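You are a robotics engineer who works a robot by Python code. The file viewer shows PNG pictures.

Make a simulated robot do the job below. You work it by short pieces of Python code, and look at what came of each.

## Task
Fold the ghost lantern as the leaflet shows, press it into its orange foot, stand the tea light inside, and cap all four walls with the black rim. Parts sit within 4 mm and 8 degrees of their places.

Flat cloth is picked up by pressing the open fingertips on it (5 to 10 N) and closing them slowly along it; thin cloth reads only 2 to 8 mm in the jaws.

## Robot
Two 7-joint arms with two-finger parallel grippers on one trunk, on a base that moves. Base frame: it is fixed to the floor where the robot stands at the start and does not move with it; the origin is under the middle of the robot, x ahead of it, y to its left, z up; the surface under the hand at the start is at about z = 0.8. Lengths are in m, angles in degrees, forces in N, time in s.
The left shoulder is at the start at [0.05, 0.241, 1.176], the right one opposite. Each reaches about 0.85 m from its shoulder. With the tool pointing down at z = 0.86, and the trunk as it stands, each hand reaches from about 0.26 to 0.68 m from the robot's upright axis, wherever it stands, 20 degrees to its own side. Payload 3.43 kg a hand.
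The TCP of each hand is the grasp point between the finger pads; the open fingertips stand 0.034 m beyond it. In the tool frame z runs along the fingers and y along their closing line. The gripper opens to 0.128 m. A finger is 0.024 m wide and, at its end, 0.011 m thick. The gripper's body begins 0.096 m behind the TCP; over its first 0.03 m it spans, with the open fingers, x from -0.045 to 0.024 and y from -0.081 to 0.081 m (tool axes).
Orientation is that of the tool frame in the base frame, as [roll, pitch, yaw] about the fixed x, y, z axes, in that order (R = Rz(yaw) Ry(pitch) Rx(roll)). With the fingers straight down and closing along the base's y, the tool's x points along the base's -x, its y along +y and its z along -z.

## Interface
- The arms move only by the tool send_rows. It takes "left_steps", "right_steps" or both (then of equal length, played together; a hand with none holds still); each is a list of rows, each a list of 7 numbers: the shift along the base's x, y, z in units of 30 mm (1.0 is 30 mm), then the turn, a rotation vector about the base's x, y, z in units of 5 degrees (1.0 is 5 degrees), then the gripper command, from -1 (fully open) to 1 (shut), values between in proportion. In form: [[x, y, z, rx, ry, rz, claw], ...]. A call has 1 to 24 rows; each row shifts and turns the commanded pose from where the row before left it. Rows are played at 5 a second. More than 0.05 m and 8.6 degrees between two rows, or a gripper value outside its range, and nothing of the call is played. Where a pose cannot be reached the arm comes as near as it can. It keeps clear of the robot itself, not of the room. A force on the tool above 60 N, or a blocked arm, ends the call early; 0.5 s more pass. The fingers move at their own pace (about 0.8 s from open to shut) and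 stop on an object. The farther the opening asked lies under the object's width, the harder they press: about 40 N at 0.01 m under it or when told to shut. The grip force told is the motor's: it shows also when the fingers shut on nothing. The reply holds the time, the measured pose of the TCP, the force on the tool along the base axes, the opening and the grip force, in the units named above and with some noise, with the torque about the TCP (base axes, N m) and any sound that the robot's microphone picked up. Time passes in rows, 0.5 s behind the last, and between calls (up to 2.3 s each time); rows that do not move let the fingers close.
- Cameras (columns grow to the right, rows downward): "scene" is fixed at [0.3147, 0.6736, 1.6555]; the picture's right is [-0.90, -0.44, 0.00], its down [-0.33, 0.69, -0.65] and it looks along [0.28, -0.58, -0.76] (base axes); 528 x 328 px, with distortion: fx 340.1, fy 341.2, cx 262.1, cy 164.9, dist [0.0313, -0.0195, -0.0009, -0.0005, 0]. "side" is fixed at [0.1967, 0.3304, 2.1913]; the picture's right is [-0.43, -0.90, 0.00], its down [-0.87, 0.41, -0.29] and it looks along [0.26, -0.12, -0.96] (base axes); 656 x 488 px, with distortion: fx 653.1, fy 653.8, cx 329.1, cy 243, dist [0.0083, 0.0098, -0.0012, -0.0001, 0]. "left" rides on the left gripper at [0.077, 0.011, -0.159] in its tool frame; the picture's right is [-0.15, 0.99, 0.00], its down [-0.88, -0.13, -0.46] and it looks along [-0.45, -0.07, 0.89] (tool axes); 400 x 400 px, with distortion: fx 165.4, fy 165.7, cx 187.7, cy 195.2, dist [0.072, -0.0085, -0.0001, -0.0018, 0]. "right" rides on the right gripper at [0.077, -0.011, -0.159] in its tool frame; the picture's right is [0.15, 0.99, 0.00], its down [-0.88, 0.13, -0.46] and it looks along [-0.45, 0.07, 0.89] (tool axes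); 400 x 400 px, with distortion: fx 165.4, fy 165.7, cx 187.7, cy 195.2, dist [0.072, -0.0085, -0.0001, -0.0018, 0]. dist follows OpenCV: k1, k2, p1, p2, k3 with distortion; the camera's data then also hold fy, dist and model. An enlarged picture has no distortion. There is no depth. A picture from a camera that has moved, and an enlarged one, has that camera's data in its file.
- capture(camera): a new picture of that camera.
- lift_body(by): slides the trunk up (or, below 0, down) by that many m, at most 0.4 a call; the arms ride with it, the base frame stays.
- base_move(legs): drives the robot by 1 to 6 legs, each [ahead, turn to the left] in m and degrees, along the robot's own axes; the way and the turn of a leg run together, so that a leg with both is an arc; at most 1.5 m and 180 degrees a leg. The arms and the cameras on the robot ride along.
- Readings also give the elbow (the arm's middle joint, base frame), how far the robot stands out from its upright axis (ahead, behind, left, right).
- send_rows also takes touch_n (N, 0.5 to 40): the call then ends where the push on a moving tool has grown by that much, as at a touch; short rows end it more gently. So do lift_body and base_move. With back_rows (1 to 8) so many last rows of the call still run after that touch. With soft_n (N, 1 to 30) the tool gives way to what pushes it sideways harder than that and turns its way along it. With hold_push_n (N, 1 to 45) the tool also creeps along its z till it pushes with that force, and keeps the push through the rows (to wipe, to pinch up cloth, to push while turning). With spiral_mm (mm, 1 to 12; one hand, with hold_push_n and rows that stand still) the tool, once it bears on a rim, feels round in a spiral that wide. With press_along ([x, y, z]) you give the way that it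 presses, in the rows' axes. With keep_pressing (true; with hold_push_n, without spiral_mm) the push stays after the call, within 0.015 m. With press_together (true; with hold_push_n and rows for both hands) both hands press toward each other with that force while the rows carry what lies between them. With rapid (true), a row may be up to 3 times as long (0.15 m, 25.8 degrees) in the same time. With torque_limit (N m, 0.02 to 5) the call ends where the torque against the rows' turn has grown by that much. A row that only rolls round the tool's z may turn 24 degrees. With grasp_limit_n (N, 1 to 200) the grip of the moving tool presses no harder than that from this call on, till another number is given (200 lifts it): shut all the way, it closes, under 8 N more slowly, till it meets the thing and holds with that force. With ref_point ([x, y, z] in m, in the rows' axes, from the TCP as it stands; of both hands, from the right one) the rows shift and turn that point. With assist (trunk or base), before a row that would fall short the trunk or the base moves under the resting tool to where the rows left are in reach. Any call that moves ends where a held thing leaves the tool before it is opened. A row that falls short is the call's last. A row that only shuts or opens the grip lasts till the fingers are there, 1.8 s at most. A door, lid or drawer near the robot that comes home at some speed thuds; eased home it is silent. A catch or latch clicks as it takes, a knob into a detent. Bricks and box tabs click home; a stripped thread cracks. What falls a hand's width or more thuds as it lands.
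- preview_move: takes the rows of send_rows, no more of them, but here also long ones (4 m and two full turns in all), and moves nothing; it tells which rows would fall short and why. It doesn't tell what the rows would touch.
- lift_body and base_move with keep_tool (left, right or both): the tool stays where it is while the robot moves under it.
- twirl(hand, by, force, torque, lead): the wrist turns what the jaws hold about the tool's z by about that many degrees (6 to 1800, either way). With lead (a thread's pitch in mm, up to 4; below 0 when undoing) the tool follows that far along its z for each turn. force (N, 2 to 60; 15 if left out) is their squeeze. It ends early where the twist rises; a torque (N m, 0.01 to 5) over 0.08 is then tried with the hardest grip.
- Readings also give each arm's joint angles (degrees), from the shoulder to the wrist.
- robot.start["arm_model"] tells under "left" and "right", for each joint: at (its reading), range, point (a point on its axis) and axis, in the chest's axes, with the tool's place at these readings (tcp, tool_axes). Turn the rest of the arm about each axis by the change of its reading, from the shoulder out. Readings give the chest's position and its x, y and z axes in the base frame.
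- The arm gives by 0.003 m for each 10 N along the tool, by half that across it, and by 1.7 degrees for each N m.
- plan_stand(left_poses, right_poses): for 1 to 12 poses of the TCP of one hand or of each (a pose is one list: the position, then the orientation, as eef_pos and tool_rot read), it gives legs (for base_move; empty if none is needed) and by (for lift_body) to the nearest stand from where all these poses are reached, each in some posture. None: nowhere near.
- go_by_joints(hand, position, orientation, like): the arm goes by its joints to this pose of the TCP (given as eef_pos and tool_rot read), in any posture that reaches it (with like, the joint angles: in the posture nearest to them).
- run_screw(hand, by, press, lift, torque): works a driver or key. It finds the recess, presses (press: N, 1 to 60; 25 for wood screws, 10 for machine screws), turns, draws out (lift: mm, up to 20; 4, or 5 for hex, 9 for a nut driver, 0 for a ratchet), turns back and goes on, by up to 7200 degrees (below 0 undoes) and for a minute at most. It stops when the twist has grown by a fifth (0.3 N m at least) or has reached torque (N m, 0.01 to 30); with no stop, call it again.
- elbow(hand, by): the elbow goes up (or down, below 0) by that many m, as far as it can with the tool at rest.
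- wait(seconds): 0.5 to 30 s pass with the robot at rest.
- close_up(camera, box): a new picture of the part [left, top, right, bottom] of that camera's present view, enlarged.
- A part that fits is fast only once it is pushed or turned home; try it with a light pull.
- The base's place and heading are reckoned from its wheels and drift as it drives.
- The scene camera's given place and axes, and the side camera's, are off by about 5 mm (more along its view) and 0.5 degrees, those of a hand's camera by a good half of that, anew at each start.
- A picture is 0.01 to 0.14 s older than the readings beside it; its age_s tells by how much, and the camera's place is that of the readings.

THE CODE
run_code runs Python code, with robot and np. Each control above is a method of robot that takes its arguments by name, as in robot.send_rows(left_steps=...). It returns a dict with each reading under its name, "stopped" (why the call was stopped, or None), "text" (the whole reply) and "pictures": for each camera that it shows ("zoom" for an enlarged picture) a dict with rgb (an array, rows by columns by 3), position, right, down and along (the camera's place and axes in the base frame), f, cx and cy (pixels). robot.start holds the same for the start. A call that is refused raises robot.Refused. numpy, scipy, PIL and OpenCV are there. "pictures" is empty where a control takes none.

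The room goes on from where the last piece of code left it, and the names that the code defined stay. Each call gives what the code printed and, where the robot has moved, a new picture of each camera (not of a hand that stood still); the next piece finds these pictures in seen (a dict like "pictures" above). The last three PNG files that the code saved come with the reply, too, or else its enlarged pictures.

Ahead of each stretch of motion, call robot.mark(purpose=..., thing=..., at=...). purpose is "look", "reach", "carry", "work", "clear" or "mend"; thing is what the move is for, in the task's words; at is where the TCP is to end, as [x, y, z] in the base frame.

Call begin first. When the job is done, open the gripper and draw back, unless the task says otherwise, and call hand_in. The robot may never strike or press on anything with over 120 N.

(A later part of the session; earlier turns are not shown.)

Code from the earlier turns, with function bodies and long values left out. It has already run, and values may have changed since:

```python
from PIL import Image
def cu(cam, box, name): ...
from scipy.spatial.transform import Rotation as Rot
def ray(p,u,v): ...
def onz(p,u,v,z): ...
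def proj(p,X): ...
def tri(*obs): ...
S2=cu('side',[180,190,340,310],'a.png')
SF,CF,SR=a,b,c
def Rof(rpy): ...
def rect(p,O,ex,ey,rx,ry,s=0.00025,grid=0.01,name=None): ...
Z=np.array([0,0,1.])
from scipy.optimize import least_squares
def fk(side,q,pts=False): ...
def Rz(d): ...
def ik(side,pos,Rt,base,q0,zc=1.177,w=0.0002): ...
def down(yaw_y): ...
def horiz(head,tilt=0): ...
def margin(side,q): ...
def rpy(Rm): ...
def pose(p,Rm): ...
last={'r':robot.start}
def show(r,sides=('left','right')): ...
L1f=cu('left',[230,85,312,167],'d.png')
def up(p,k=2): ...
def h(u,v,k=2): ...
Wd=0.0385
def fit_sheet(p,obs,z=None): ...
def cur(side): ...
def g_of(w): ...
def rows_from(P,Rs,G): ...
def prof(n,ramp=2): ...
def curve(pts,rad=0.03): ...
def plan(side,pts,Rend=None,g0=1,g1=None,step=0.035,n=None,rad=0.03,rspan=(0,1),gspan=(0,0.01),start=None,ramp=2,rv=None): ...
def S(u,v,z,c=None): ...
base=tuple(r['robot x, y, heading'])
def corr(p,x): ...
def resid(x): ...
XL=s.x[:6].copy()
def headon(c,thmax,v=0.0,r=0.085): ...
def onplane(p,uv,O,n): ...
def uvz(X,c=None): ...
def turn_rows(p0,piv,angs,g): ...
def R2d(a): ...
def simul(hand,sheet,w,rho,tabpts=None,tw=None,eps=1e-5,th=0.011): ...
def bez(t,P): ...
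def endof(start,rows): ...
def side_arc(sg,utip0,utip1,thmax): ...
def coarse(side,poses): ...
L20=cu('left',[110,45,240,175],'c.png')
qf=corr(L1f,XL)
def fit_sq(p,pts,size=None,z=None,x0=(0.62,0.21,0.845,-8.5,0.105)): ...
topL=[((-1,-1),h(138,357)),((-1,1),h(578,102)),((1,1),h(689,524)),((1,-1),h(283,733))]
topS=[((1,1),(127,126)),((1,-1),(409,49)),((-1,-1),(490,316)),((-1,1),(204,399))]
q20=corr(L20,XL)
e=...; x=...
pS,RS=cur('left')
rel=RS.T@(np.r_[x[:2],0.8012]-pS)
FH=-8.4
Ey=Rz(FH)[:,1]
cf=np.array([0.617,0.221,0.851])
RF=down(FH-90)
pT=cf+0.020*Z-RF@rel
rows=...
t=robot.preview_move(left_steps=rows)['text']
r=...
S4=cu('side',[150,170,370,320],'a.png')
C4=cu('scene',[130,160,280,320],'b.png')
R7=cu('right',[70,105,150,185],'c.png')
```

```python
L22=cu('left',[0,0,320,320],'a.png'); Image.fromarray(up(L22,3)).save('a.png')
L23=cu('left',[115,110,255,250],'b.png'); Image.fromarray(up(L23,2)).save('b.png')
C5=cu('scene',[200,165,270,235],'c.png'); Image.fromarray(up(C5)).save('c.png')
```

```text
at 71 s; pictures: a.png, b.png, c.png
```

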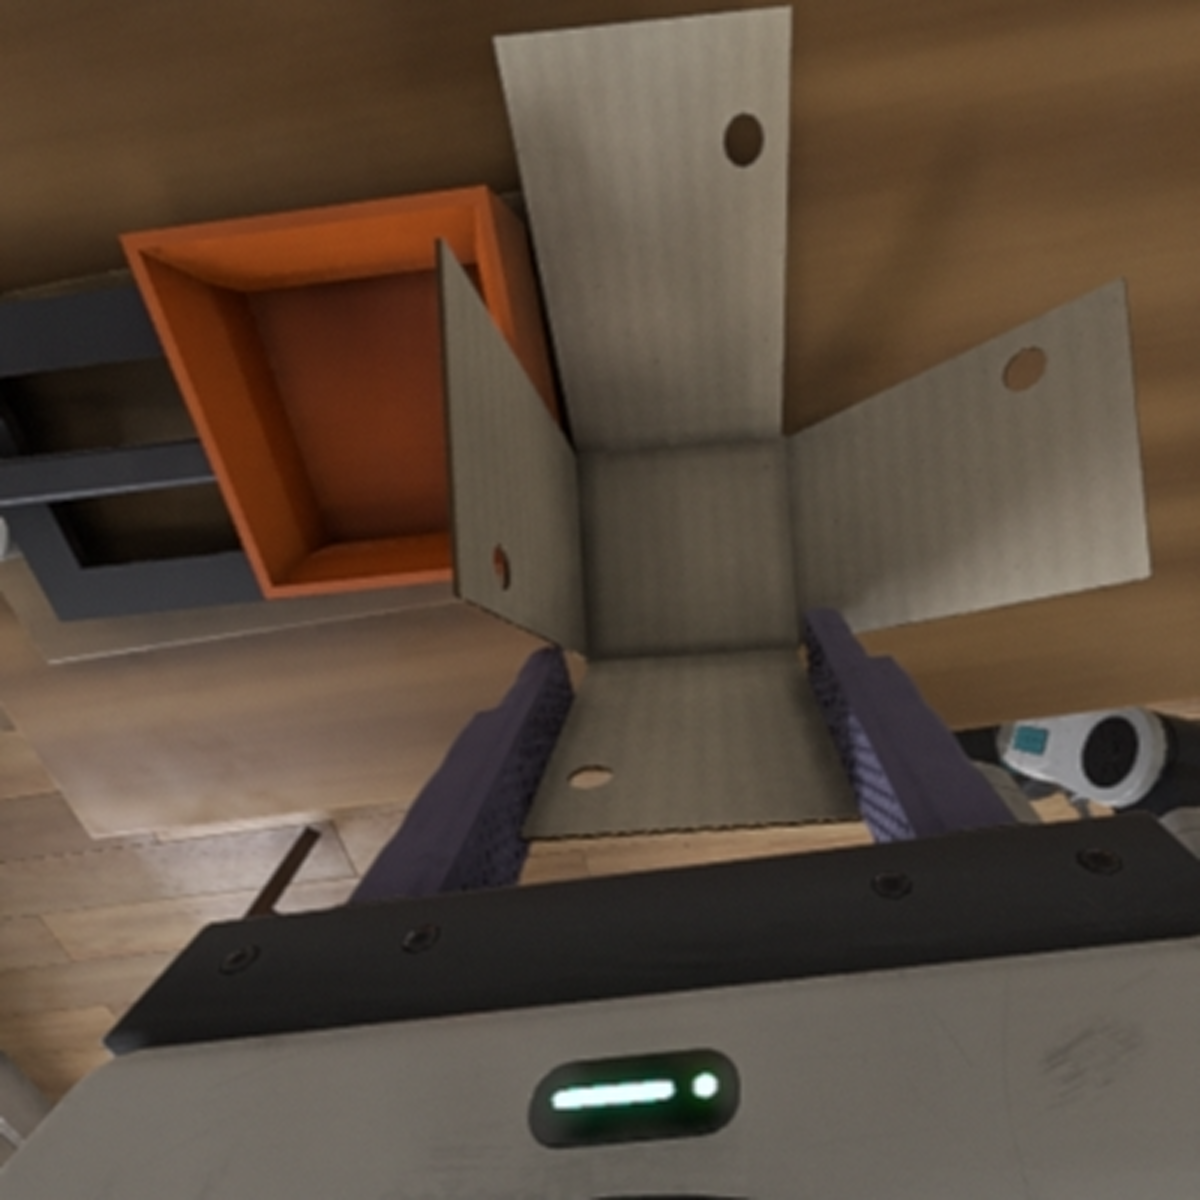

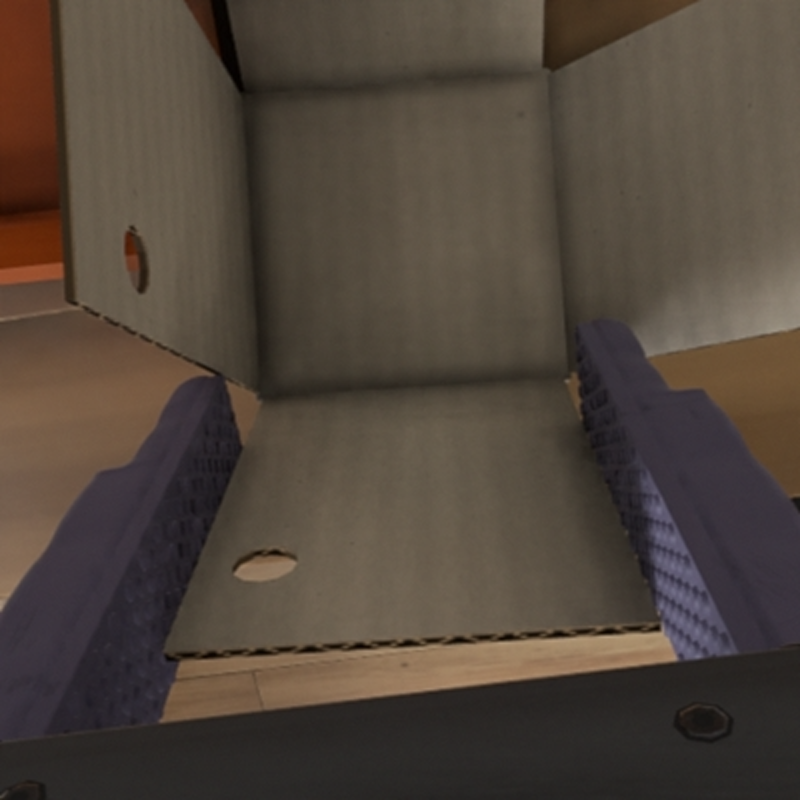

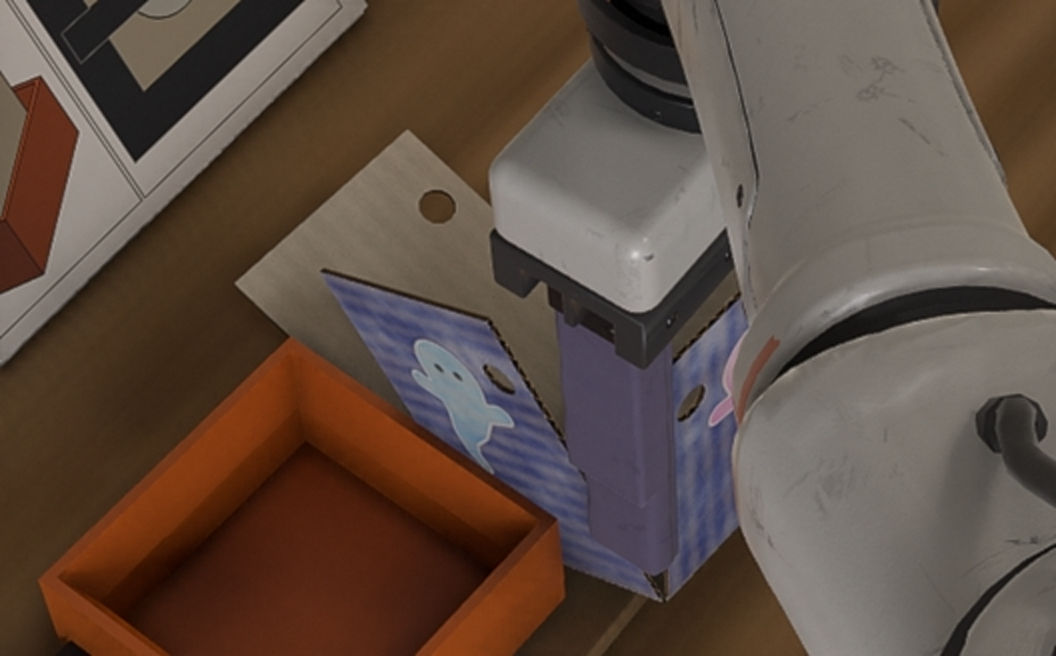

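```python
for a,b in [((17,208),h(84,482)),((70,430),h(164,807))]:
    p0=onz(S2,*a,0.806); p1=onz(S4,*b,0.806); print('mat shift',p1-p0,np.linalg.norm(p1-p0))
q22=corr(L22,XL)
print('foot',fit_sq(q22,[((1,1),h(119,235,3)),((1,-1),h(488,185,3)),((-1,1),h(264,598,3))],size=0.1044))
pS,RS=cur('left'); pU=pS-0.022*Ey+0.088*Z
rows=plan('left',[pS-0.022*Ey+0.025*Z,pU],RF,g0=1,step=0.016,rad=0.025)
t=robot.preview_move(left_steps=rows)['text']; print(len(rows),t)
if t.startswith('every'):
    robot.mark(purpose='mend',thing='folded lantern, lifted clear of the foot',at=[float(v) for v in pU])
    r=robot.send_rows(left_steps=rows,grasp_limit_n=22); show(r,['left'])
    L24=cu('left',[30,20,310,300],'a.png'); Image.fromarray(up(L24,3)).save('a.png')
    R8=cu('right',[65,75,165,175],'c.png'); Image.fromarray(up(R8)).save('c.png')
```

```text
mat shift [0.0127 0.0417 0.    ] 0.04354561869705433
mat shift [ 0.0121  0.0398 -0.    ] 0.0416310016964621
foot (array([  0.6427,   0.3071,   0.8529, -10.9778,   0.105 ]), np.float64(0.5542223939555413))
8 every row is in reach
t 73.1 stopped: None
left [0.5417, 0.2124, 0.9996] [179.8, 0.0, -8.4] F [0.8, -0.1, -0.1] T [0.01, 0.0, 0.01] open 0.0761 19.1 q [74.0, 102.1, -63.3, 127.1, -80.6, 96.6, 47.9]
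   left joints allow a turn about the tool's z of: [220.0, -120.0]
   robot x, y, heading: [0.0775, -0.0214, -30.0]
   chest position: [0.0788, -0.0213, 1.1761]
at 73 s; pictures: scene, left, side, a.png, c.png
```

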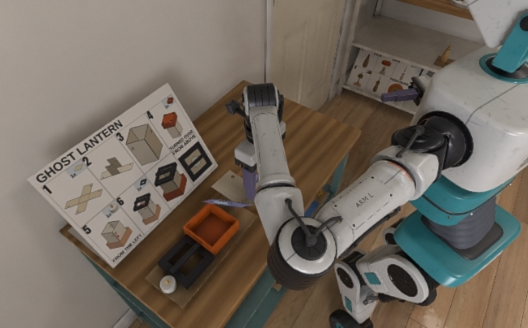

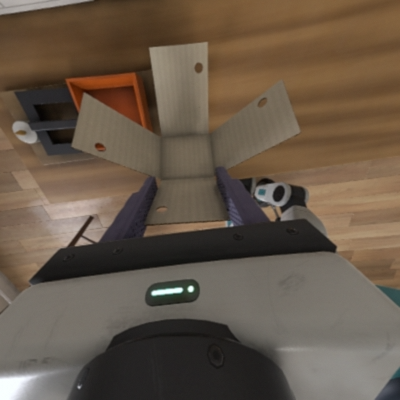

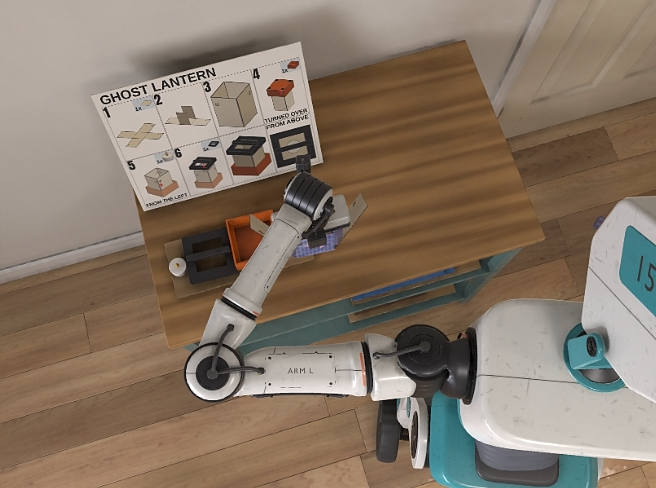

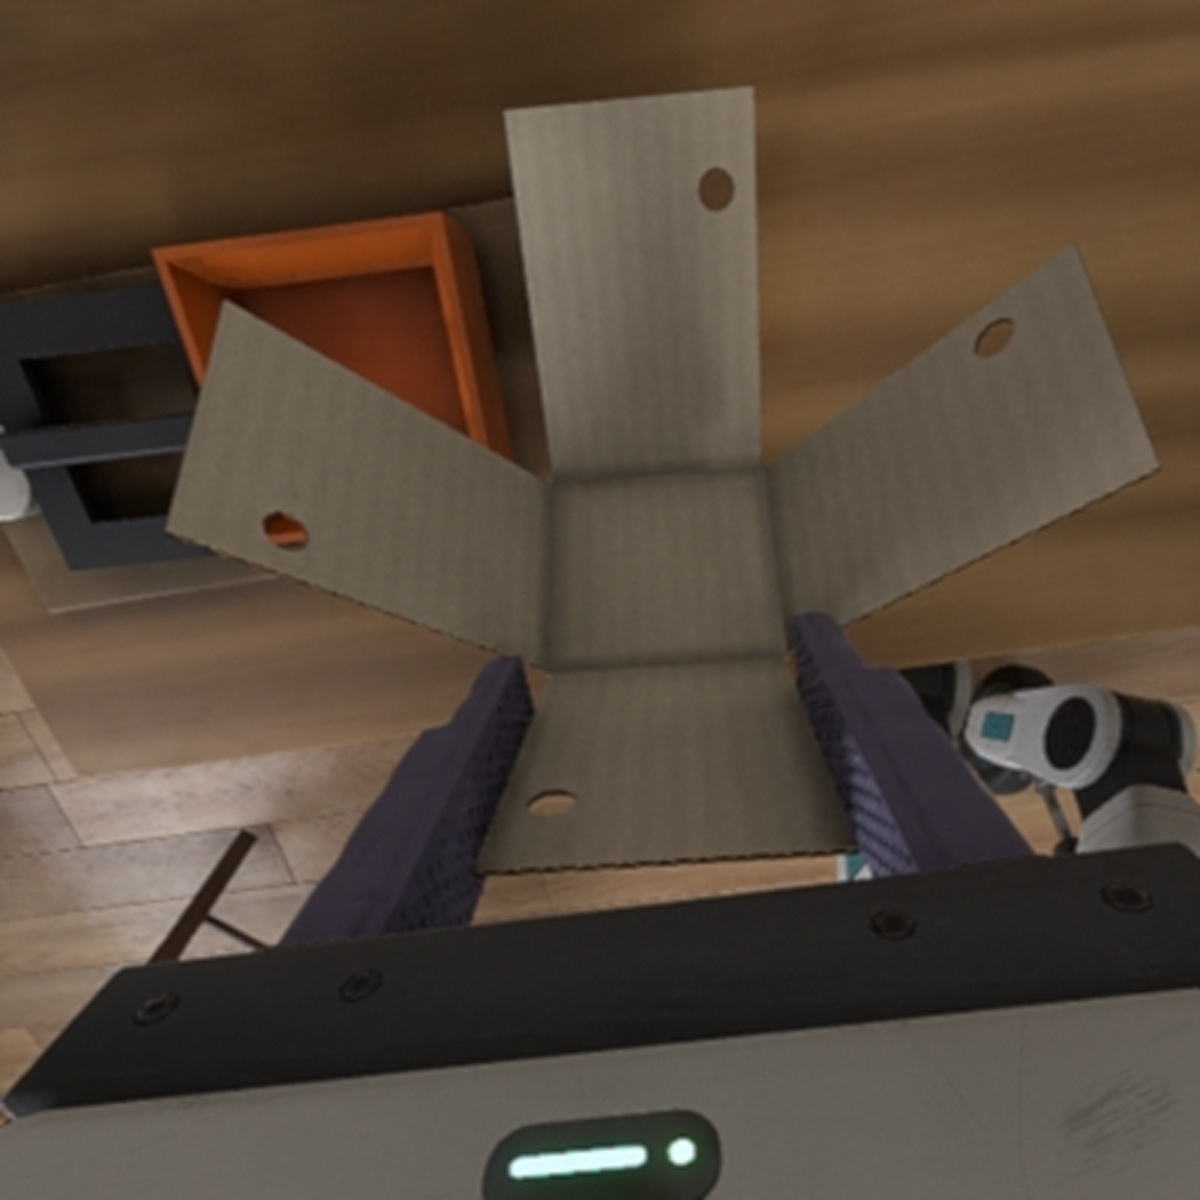

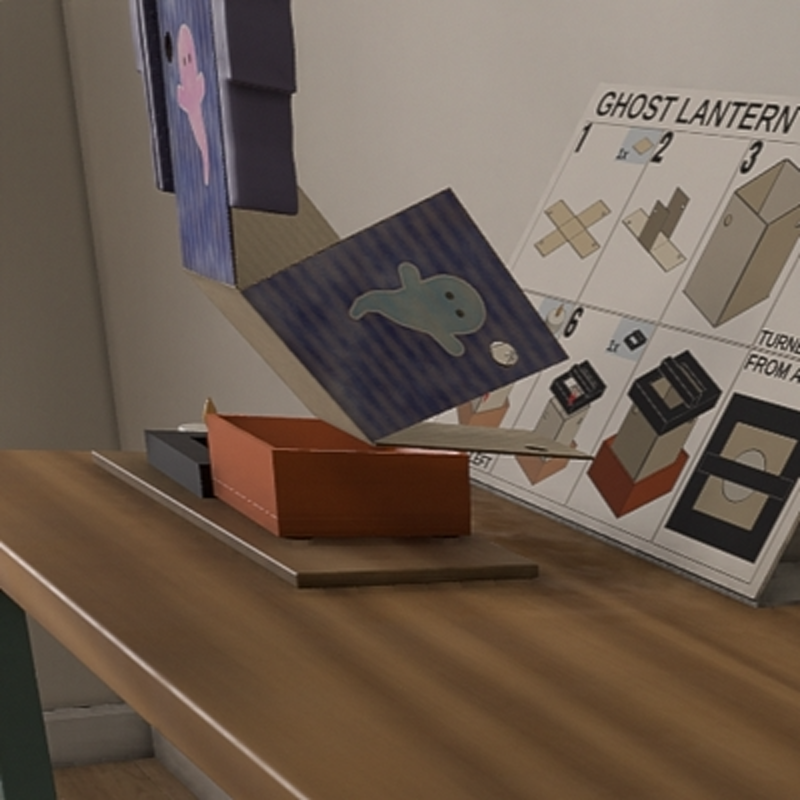

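```python
q24=corr(L24,XL)
DIRS={'C':(1,0),'B':(0,1),'A':(-1,0),'D':(0,-1)}
def mpt(spec,ang):
    if spec[0]=='b': return np.array([spec[1]*0.0403,spec[2]*0.0403,0])
    d=np.array(DIRS[spec[0]]+(0,),float); t=np.abs(np.array([d[1],d[0],0])); a=np.radians(ang['CBAD'.index(spec[0])])
    return d*(0.04+0.11*np.cos(a))+t*spec[1]*Wd+Z*0.11*np.sin(a)
def fit_lantern(p,obs,x0):
    def f(x):
        Rm=Rof(x[3:6]); P=np.array([x[:3]+Rm@mpt(a,x[6:]) for a,b in obs])
        return np.r_[(proj(p,P)-np.array([b for a,b in obs])).ravel(),(x[6:]-np.array(x0[6:]))*0.001]
    s=least_squares(f,x0); return s.x,s.fun
obs=[(('b',1,1),h(551,480,3)),(('b',1,-1),h(763,463,3)),(('b',-1,-1),h(790,659,3)),(('b',-1,1),h(546,675,3)),(('C',1),h(504,111,3)),(('C',-1),h(753,87,3)),(('B',1),h(225,299,3)),(('B',-1),h(166,528,3)),(('D',1),h(1075,243,3)),(('D',-1),h(1159,465,3)),(('A',1),h(476,871,3)),(('A',-1),h(855,847,3))]
x,f_=fit_lantern(q24,obs,[0.57,0.21,0.91,0,45,-8,41,50,45,43]); print(x,f_.round(1))
pS,RS=cur('left'); Rb=Rof(x[3:6]); relp=RS.T@(x[:3]-pS); relR=RS.T@Rb; angs=x[6:]
for a,b in obs: X=x[:3]+Rb@mpt(a,angs); print(a,X,RS.T@(X-pS))
xf,e=fit_sq(q22,[((1,1),h(119,235,3)),((1,-1),h(488,185,3)),((-1,1),h(264,598,3))],size=0.1044); print(xf)
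print([onz(q24,*h(*a,3),xf[2]) for a in[(150,250),(442,211)]],[xf[:3]+Rz(xf[3])@np.array([0.0522,k*0.0522,0]) for k in(1,-1)])
FH=xf[3]; Ex=Rz(FH)[:,0]; Ey=Rz(FH)[:,1]; cf=xf[:3].copy()
for resid_tilt in [0,10,20]:
    RT=Rof([0,resid_tilt,FH])@relR.T; pT=cf+0.03*Z-RT@relp
    rows=plan('left',[pT],RT,g0=1,n=10); print(resid_tilt,rpy(RT),pT,robot.preview_move(left_steps=rows)['text'])
    print(ik('left',pT-0.035*Z,RT,base,np.array(last['r']['left_joint angles'])))
```

```text
[  0.5578   0.2061   0.905   -0.6901  49.1168 -12.9741  47.2329  48.2965
  41.3177  44.173 ] [-0.5  0.5  0.7  0.4 -0.4 -1.   0.2 -0.7  0.2 -0.1 -0.3 -0.2 -0.   0.1
  0.4  0.1 -0.2 -0.2 -0.2  0.5 -0.9  0.   0.9  0.2  0.  -0.  -0.   0. ]
('b', 1, 1) [0.5922 0.2395 0.8742] [ 0.046  -0.0346  0.1253]
('b', 1, -1) [0.5748 0.1608 0.8748] [0.0403 0.0457 0.1249]
('b', -1, -1) [0.5234 0.1727 0.9358] [-0.0123  0.0418  0.064 ]
('b', -1, 1) [0.5408 0.2514 0.9351] [-0.0066 -0.0386  0.0643]
('C', 1) [0.6989 0.2141 0.8708] [ 0.1553 -0.0251  0.1287]
('C', -1) [0.6823 0.1389 0.8714] [0.1499 0.0517 0.1284]
('B', 1) [0.6674 0.298  0.9287] [ 0.1119 -0.1033  0.0705]
('B', -1) [0.6183 0.3093 0.9869] [ 0.0617 -0.1071  0.0123]
('D', 1) [0.6134 0.0722 0.927 ] [0.0914 0.1279 0.0731]
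('D', -1) [0.5642 0.0836 0.9852] [0.0411 0.1241 0.0148]
('A', 1) [0.5416 0.2502 1.0449] [-0.0057 -0.0373 -0.0454]
('A', -1) [0.525  0.1751 1.0455] [-0.0111  0.0396 -0.0458]
[  0.6427   0.3071   0.8529 -10.9778   0.105 ]
[array([0.7041, 0.3505, 0.8529]), array([0.6848, 0.247 , 0.8529])] [array([0.7039, 0.3484, 0.8529]), array([0.684 , 0.246 , 0.8529])]
0 [175.5807 -48.9855  -4.7961] [0.5618 0.3248 0.9319] every row is in reach
(array([  87.3092,  144.    , -119.9565,  134.2978, -141.9242,   20.7105,
         41.511 ]), np.float64(2.4715139709009006e-05), array([0.131 , 0.4528, 1.1783]))
10 [176.9601 -39.0344  -5.7581] [0.5714 0.3229 0.9456] every row is in reach
(array([  88.6302,  139.0464, -109.1076,  133.9326, -119.7147,   38.1016,
         29.1618]), np.float64(1.0942623445363585e-05), array([0.158 , 0.4617, 1.1758]))
20 [177.9957 -29.071   -6.3403] [0.5832 0.3206 0.9573] every row is in reach
(array([  80.2749,  129.9123,  -96.4548,  129.9104, -106.8878,   48.3616,
         29.5114]), np.float64(7.977885136495061e-06), array([0.2096, 0.4701, 1.2058]))
at 73 s; pictures: scene, side
```

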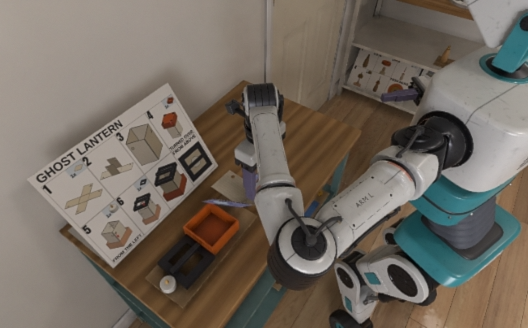

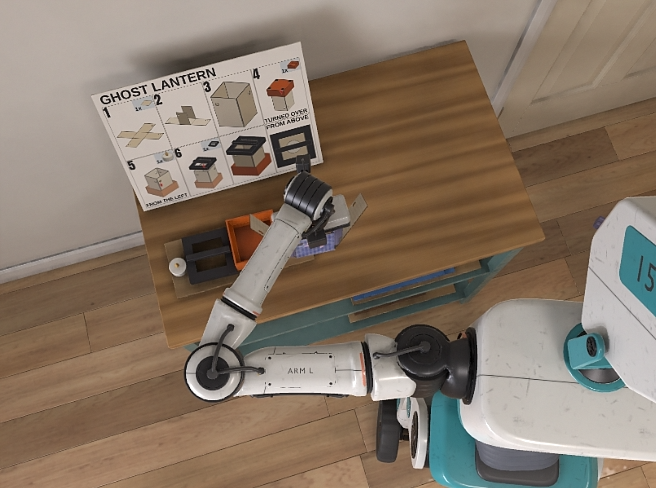

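```python
relA=relp+relR@np.array([-0.04,0,0]); print(relA)
cf=np.array([0.643,0.3078,0.8525])
RT=Rof([0,14,FH])@relR.T; aT=cf-0.040*Ex+0.074*Z; a0=pS+RS@relA
s_=prof(9); rv=Rot.from_matrix(RT@RS.T).as_rotvec()
Rs=[Rot.from_rotvec(rv*s).as_matrix()@RS for s in s_]; P=np.array([a0+(aT-a0)*s-Rm@relA for s,Rm in zip(s_,Rs)])
rows=rows_from(P,Rs,[1]*10)
t=robot.preview_move(left_steps=rows+[[0,0,-0.08/0.03,0,0,0,1]])['text']; print(t)
if t.startswith('every'):
    robot.mark(purpose='carry',thing='folded lantern, to its orange foot',at=[float(v) for v in P[-1]-0.08*Z])
    r=robot.send_rows(left_steps=rows); show(r,['left'])
    L25=cu('left',[60,25,310,275],'a.png'); Image.fromarray(up(L25,3)).save('a.png')
    R9=cu('right',[55,75,155,175],'c.png'); Image.fromarray(up(R9)).save('c.png')
```

```text
[-0.0093  0.0016  0.0644]
every row is in reach
t 75.4 stopped: None
left [0.5769, 0.3222, 0.9835] [177.8, -34.8, -6.3] F [-0.3, 0.3, 0.4] T [0.02, -0.02, 0.0] open 0.076 18.8 q [85.6, 138.2, -88.2, 134.7, -100.0, 53.6, 23.6]
   left joints allow a turn about the tool's z of: [200.0, -150.0]
   robot x, y, heading: [0.0775, -0.0214, -30.0]
   chest position: [0.0783, -0.0212, 1.1747]
at 75 s; pictures: scene, left, side, a.png, c.png
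```

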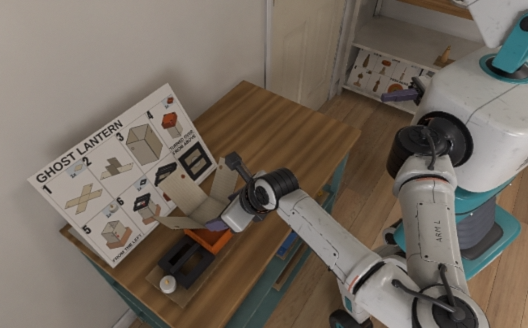

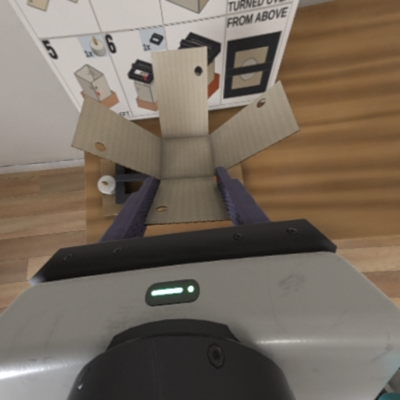

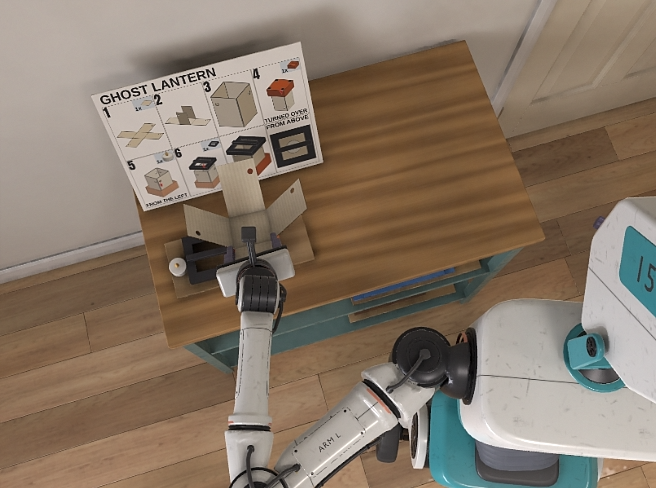

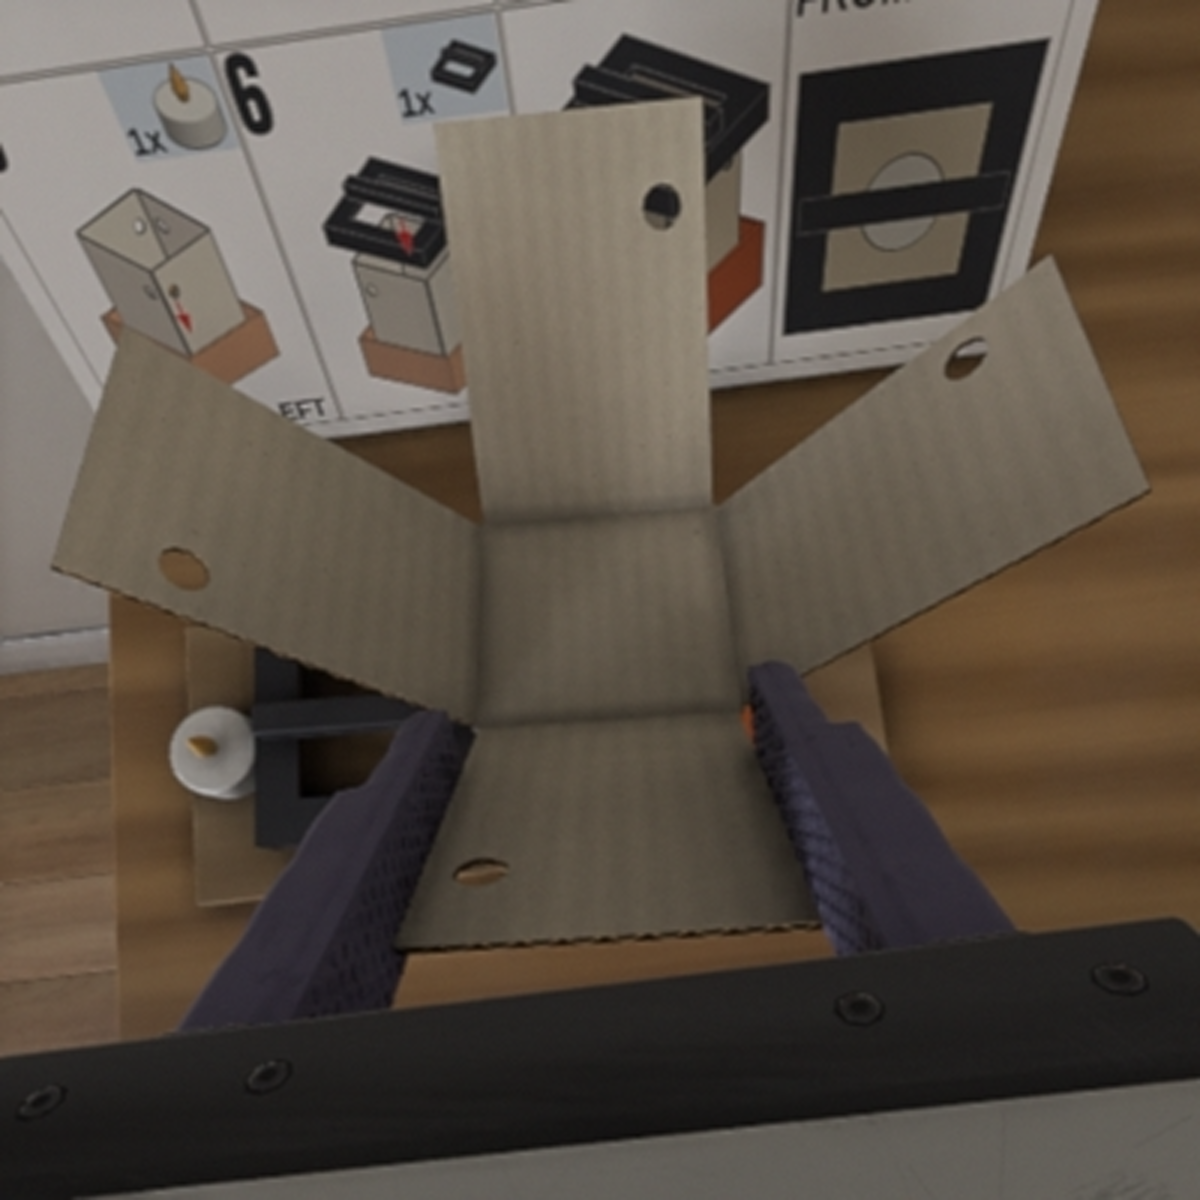

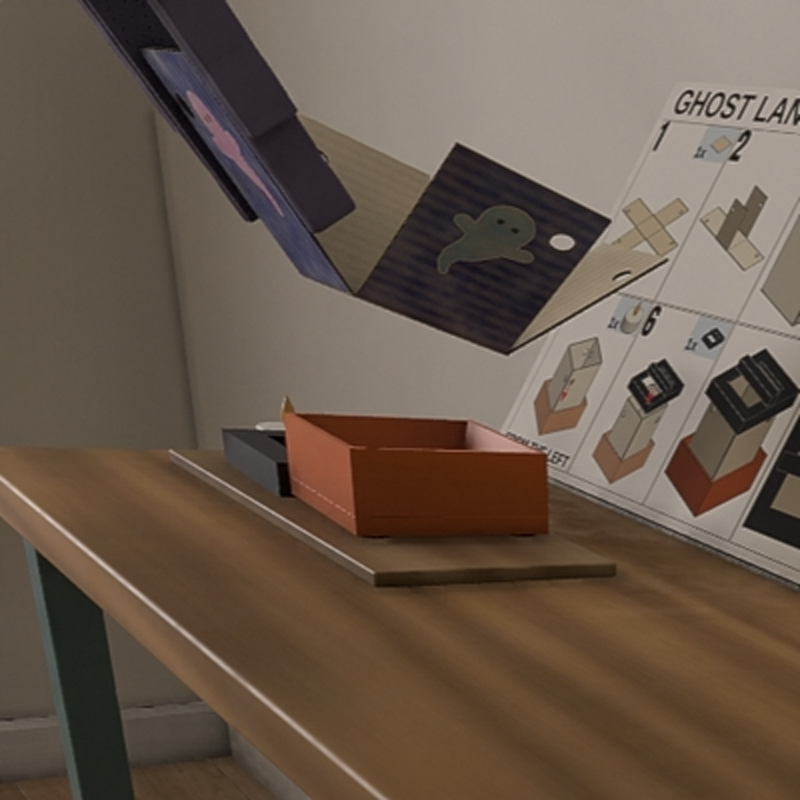

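```python
q25=corr(L25,XL)
obs=[(('b',1,1),h(481,524,3)),(('b',1,-1),h(716,505,3)),(('b',-1,-1),h(745,709,3)),(('b',-1,1),h(472,729,3)),(('C',1),h(434,124,3)),(('C',-1),h(702,97,3)),(('B',1),h(124,328,3)),(('B',-1),h(52,566,3)),(('D',1),h(1052,256,3)),(('D',-1),h(1151,489,3)),(('A',1),h(395,947,3)),(('A',-1),h(819,923,3))]
x,f_=fit_lantern(q25,obs,[0.64,0.31,0.91,0,14,-11,45,48,41,44]); print(x,np.abs(f_).max())
pS,RS=cur('left'); Rb=Rof(x[3:6]); aN=x[:3]+Rb@np.array([-0.04,0,0]); print('crease A',(aN-cf)@Ex,(aN-cf)@Ey,aN[2]); relA2=RS.T@(aN-pS); print(relA2)
relA=(relA+relA2)/2
pT=cf-0.0405*Ex-0.005*Z-RT@relA
rows=plan('left',[pT],RT,g0=1,step=0.011)
r=robot.send_rows(left_steps=rows); show(r,['left'])
L26=cu('left',[60,25,310,275],'a.png'); Image.fromarray(up(L26,3)).save('a.png')
R10=cu('right',[65,90,155,180],'c.png'); Image.fromarray(up(R10)).save('c.png')
```

```text
[  0.6425   0.3094   0.9129   0.0556  16.6475 -10.9327  47.588   46.1251
  38.9475  43.9832] 0.9567628186345019
crease A -0.03912902787427523 0.0014844720604518136 0.9243563265950298
[-0.0104 -0.0001  0.0648]
t 77.6 stopped: None
left [0.5728, 0.3218, 0.9051] [177.2, -35.0, -6.0] F [-0.5, -0.7, 0.3] T [0.02, -0.01, 0.01] open 0.076 19.0 q [88.1, 136.4, -107.3, 132.7, -116.1, 42.5, 28.5]
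   left joints allow a turn about the tool's z of: [270.0, -160.0]
   robot x, y, heading: [0.0775, -0.0214, -30.0]
   chest position: [0.0799, -0.0217, 1.1758]
at 78 s; pictures: scene, left, side, a.png, c.png
```

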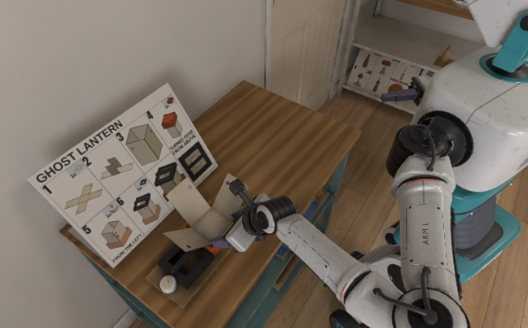

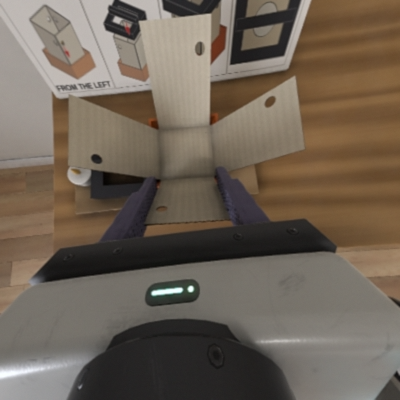

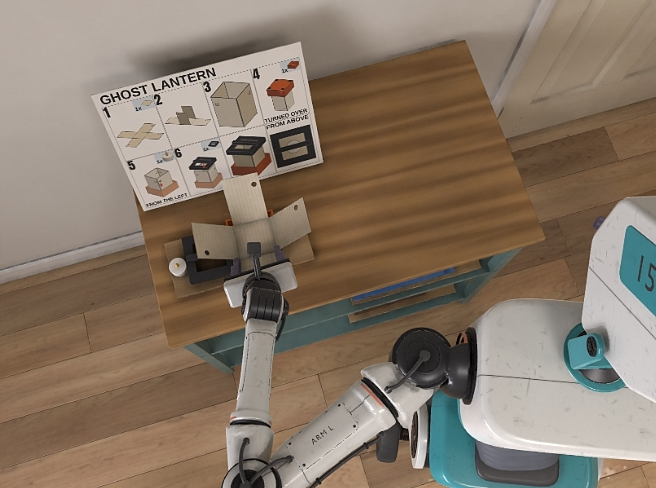

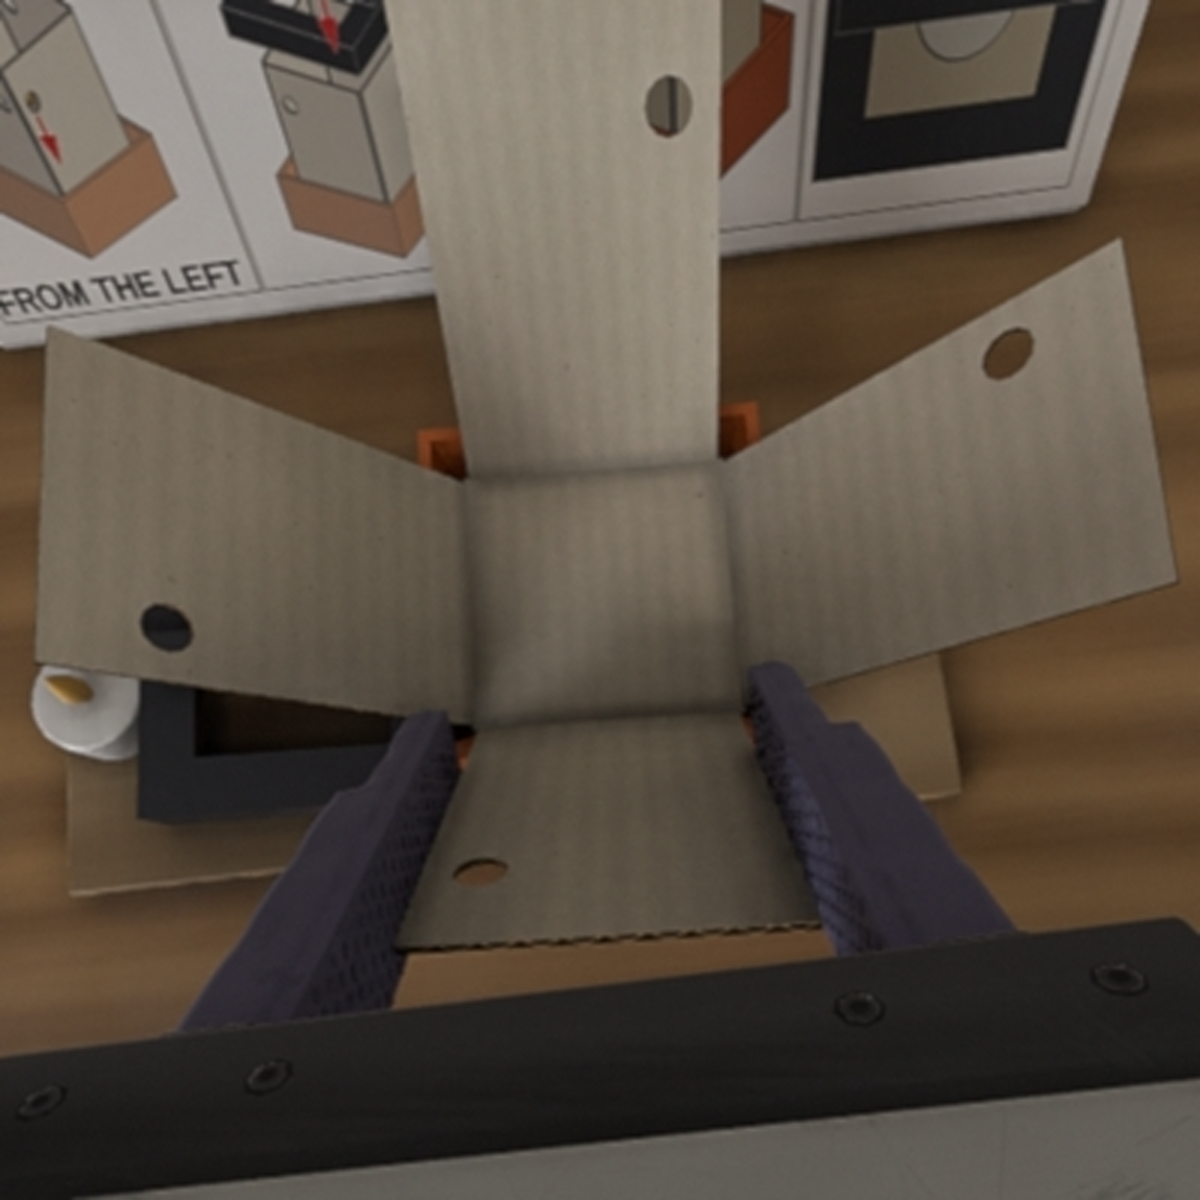

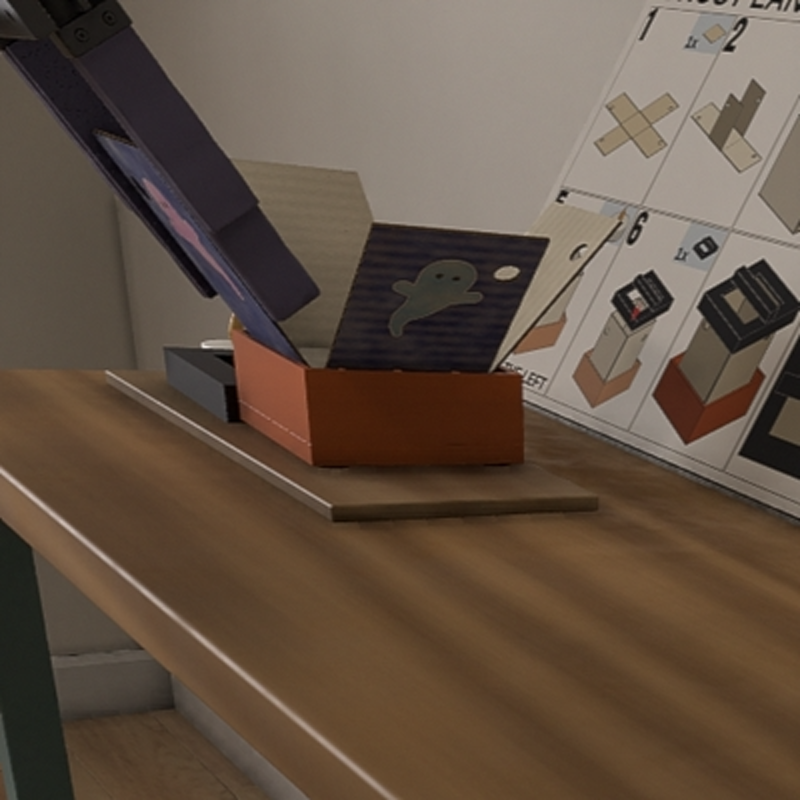

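```python
q26=corr(L26,XL)
print([onz(q26,*h(*a,3),cf[2]) for a in[(417,431),(758,401)]],[cf+0.0522*Ex+k*0.0522*Ey for k in(1,-1)])
go=g_of(0.096); RF=down(FH-90)
robot.mark(purpose='clear',thing='folded lantern',at=[float(v) for v in cur('left')[0]])
r=robot.send_rows(left_steps=[[0,0,0,0,0,0,go]]); show(r,['left'])
pS,RS=cur('left'); tip0=pS+0.034*RS[:,2]
Cv=curve([tip0,cf-0.030*Ex+0.062*Z,cf+0.062*Z,cf+0.006*Z],[0.02,0.025]); Lc=np.r_[0,np.cumsum(np.linalg.norm(np.diff(Cv,axis=0),axis=1))]
s_=prof(12); tips=np.stack([np.interp(s_*Lc[-1],Lc,Cv[:,k]) for k in range(3)],1)
rv=Rot.from_matrix(RF@RS.T).as_rotvec(); Rs=[Rot.from_rotvec(rv*min(1,s/0.7)).as_matrix()@RS for s in s_]
P=np.array([t_-0.034*Rm[:,2] for t_,Rm in zip(tips,Rs)])
rows=rows_from(P,Rs,[go]*4+[1]*9)
t=robot.preview_move(left_steps=rows+[[0,0,-0.05/0.03,0,0,0,1]])['text']; print(t)
if t.startswith('every'):
    robot.mark(purpose='reach',thing='floor of the lantern, to press it into its foot',at=[float(v) for v in P[-1]])
    r=robot.send_rows(left_steps=rows); show(r,['left'])
    L27=cu('left',[40,20,340,320],'a.png'); Image.fromarray(up(L27,3)).save('a.png')
    R11=cu('right',[65,90,155,180],'c.png'); Image.fromarray(up(R11)).save('c.png')
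```

```text
[array([0.7044, 0.3499, 0.8525]), array([0.6849, 0.2462, 0.8525])] [array([0.7042, 0.3491, 0.8525]), array([0.6843, 0.2466, 0.8525])]
t 78.4 stopped: None
left [0.5728, 0.3217, 0.9053] [177.2, -34.9, -6.0] F [-0.6, 0.2, -0.9] T [0.02, -0.05, 0.02] open 0.0959 0.0 q [88.0, 136.4, -107.2, 132.7, -116.0, 42.5, 28.5]
   left joints allow a turn about the tool's z of: [270.0, -160.0]
   robot x, y, heading: [0.0775, -0.0214, -30.0]
   chest position: [0.0799, -0.0218, 1.1758]
every row is in reach
t 81.3 stopped: None
left [0.6426, 0.3084, 0.8929] [-179.9, -0.1, -11.1] F [0.5, -0.6, 0.2] T [-0.04, 0.02, 0.0] open 0.0475 0.0 q [74.4, 98.2, -85.0, 99.0, -89.6, 79.2, 19.8]
   left joints allow a turn about the tool's z of: [190.0, -150.0]
   robot x, y, heading: [0.0775, -0.0214, -30.0]
   chest position: [0.0799, -0.0218, 1.1758]
at 82 s; pictures: scene, left, side, a.png, c.png
```

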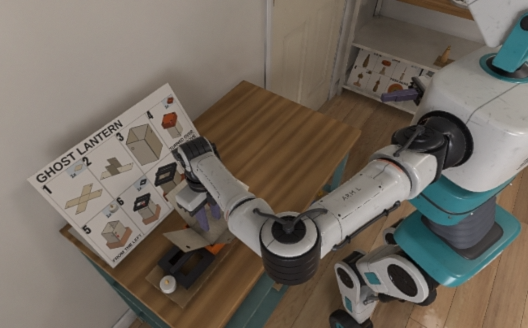

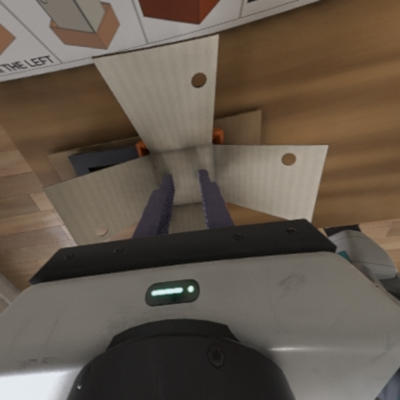

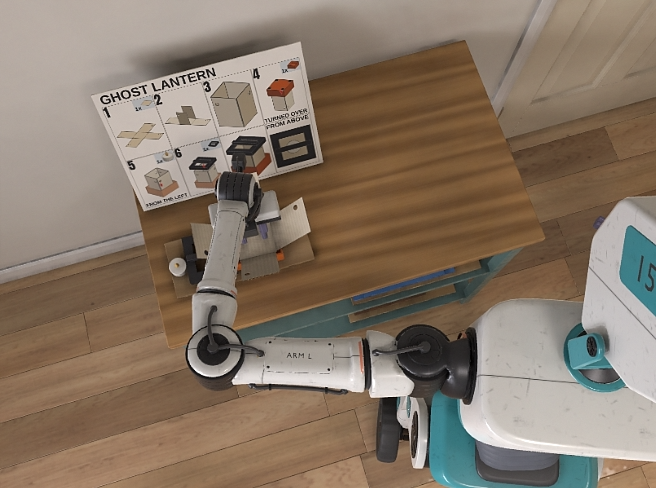

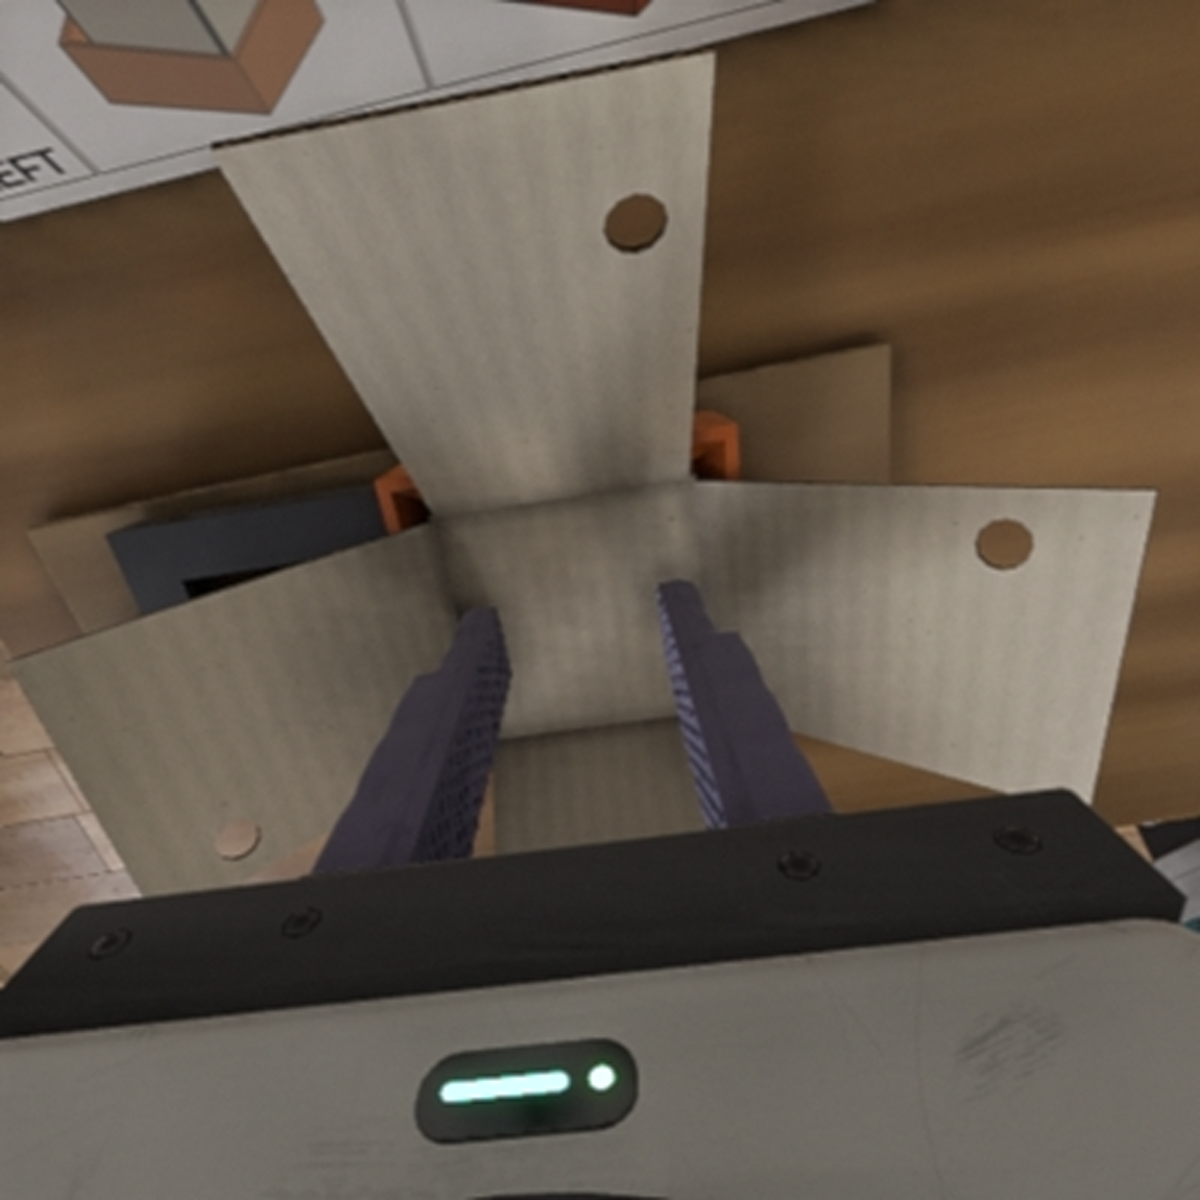

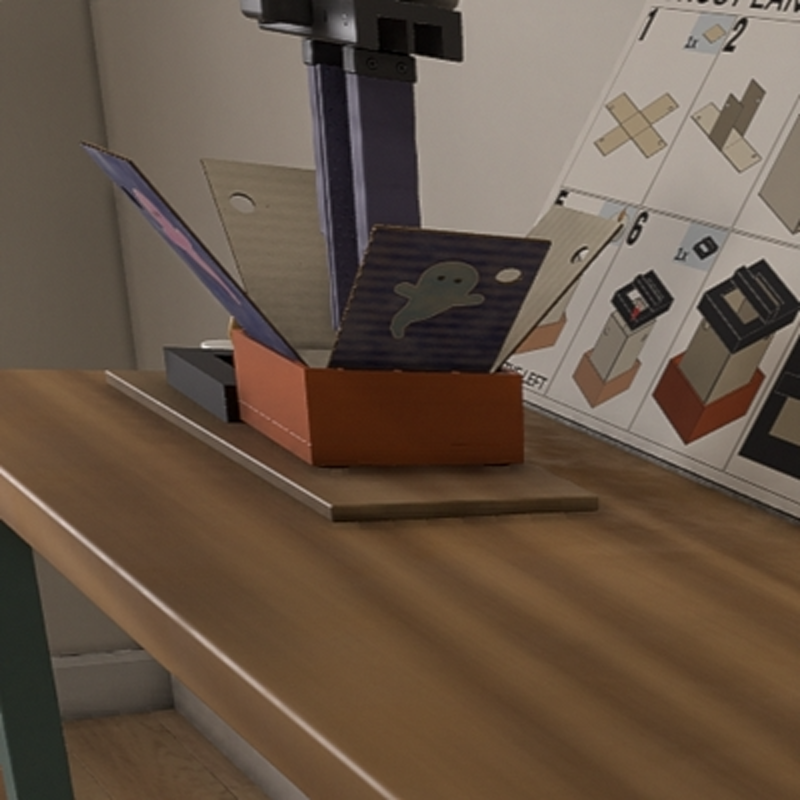

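```python
gp=g_of(0.028)
robot.mark(purpose='work',thing='lantern, pressed into its orange foot',at=[float(cf[0]),float(cf[1]),0.852])
rows=[[0,0,-0.004/0.03,0,0,0,gp]]*3+[[0,0,-0.003/0.03,0,0,0,gp]]*13
r=robot.send_rows(left_steps=rows,touch_n=25,grasp_limit_n=200); show(r,['left'])
L28=cu('left',[40,20,340,320],'a.png'); Image.fromarray(up(L28,3)).save('a.png')
R12=cu('right',[65,90,155,180],'c.png'); Image.fromarray(up(R12)).save('c.png')
```

```text
t 85.8 stopped: stopped in row 16 (left hand): the force on the tool changed by as much as was asked; the commanded pose now lies on the row's line, as far along as the tool got
left [0.6445, 0.3082, 0.8548] [-179.9, 0.0, -11.2] F [-2.2, -0.3, 7.1] T [0.0, 0.05, -0.02] open 0.0276 0.1 q [70.4, 96.2, -87.9, 96.9, -90.1, 72.5, 19.7]
   left joints allow a turn about the tool's z of: [190.0, -150.0]
   robot x, y, heading: [0.0775, -0.0214, -30.0]
   chest position: [0.0781, -0.0215, 1.1766]
   stopped in row 16 (left hand): the force on the tool changed by as much as was asked; the commanded pose now lies on the row's line, as far along as the tool got
at 86 s; pictures: scene, right, left, side, a.png, c.png
```

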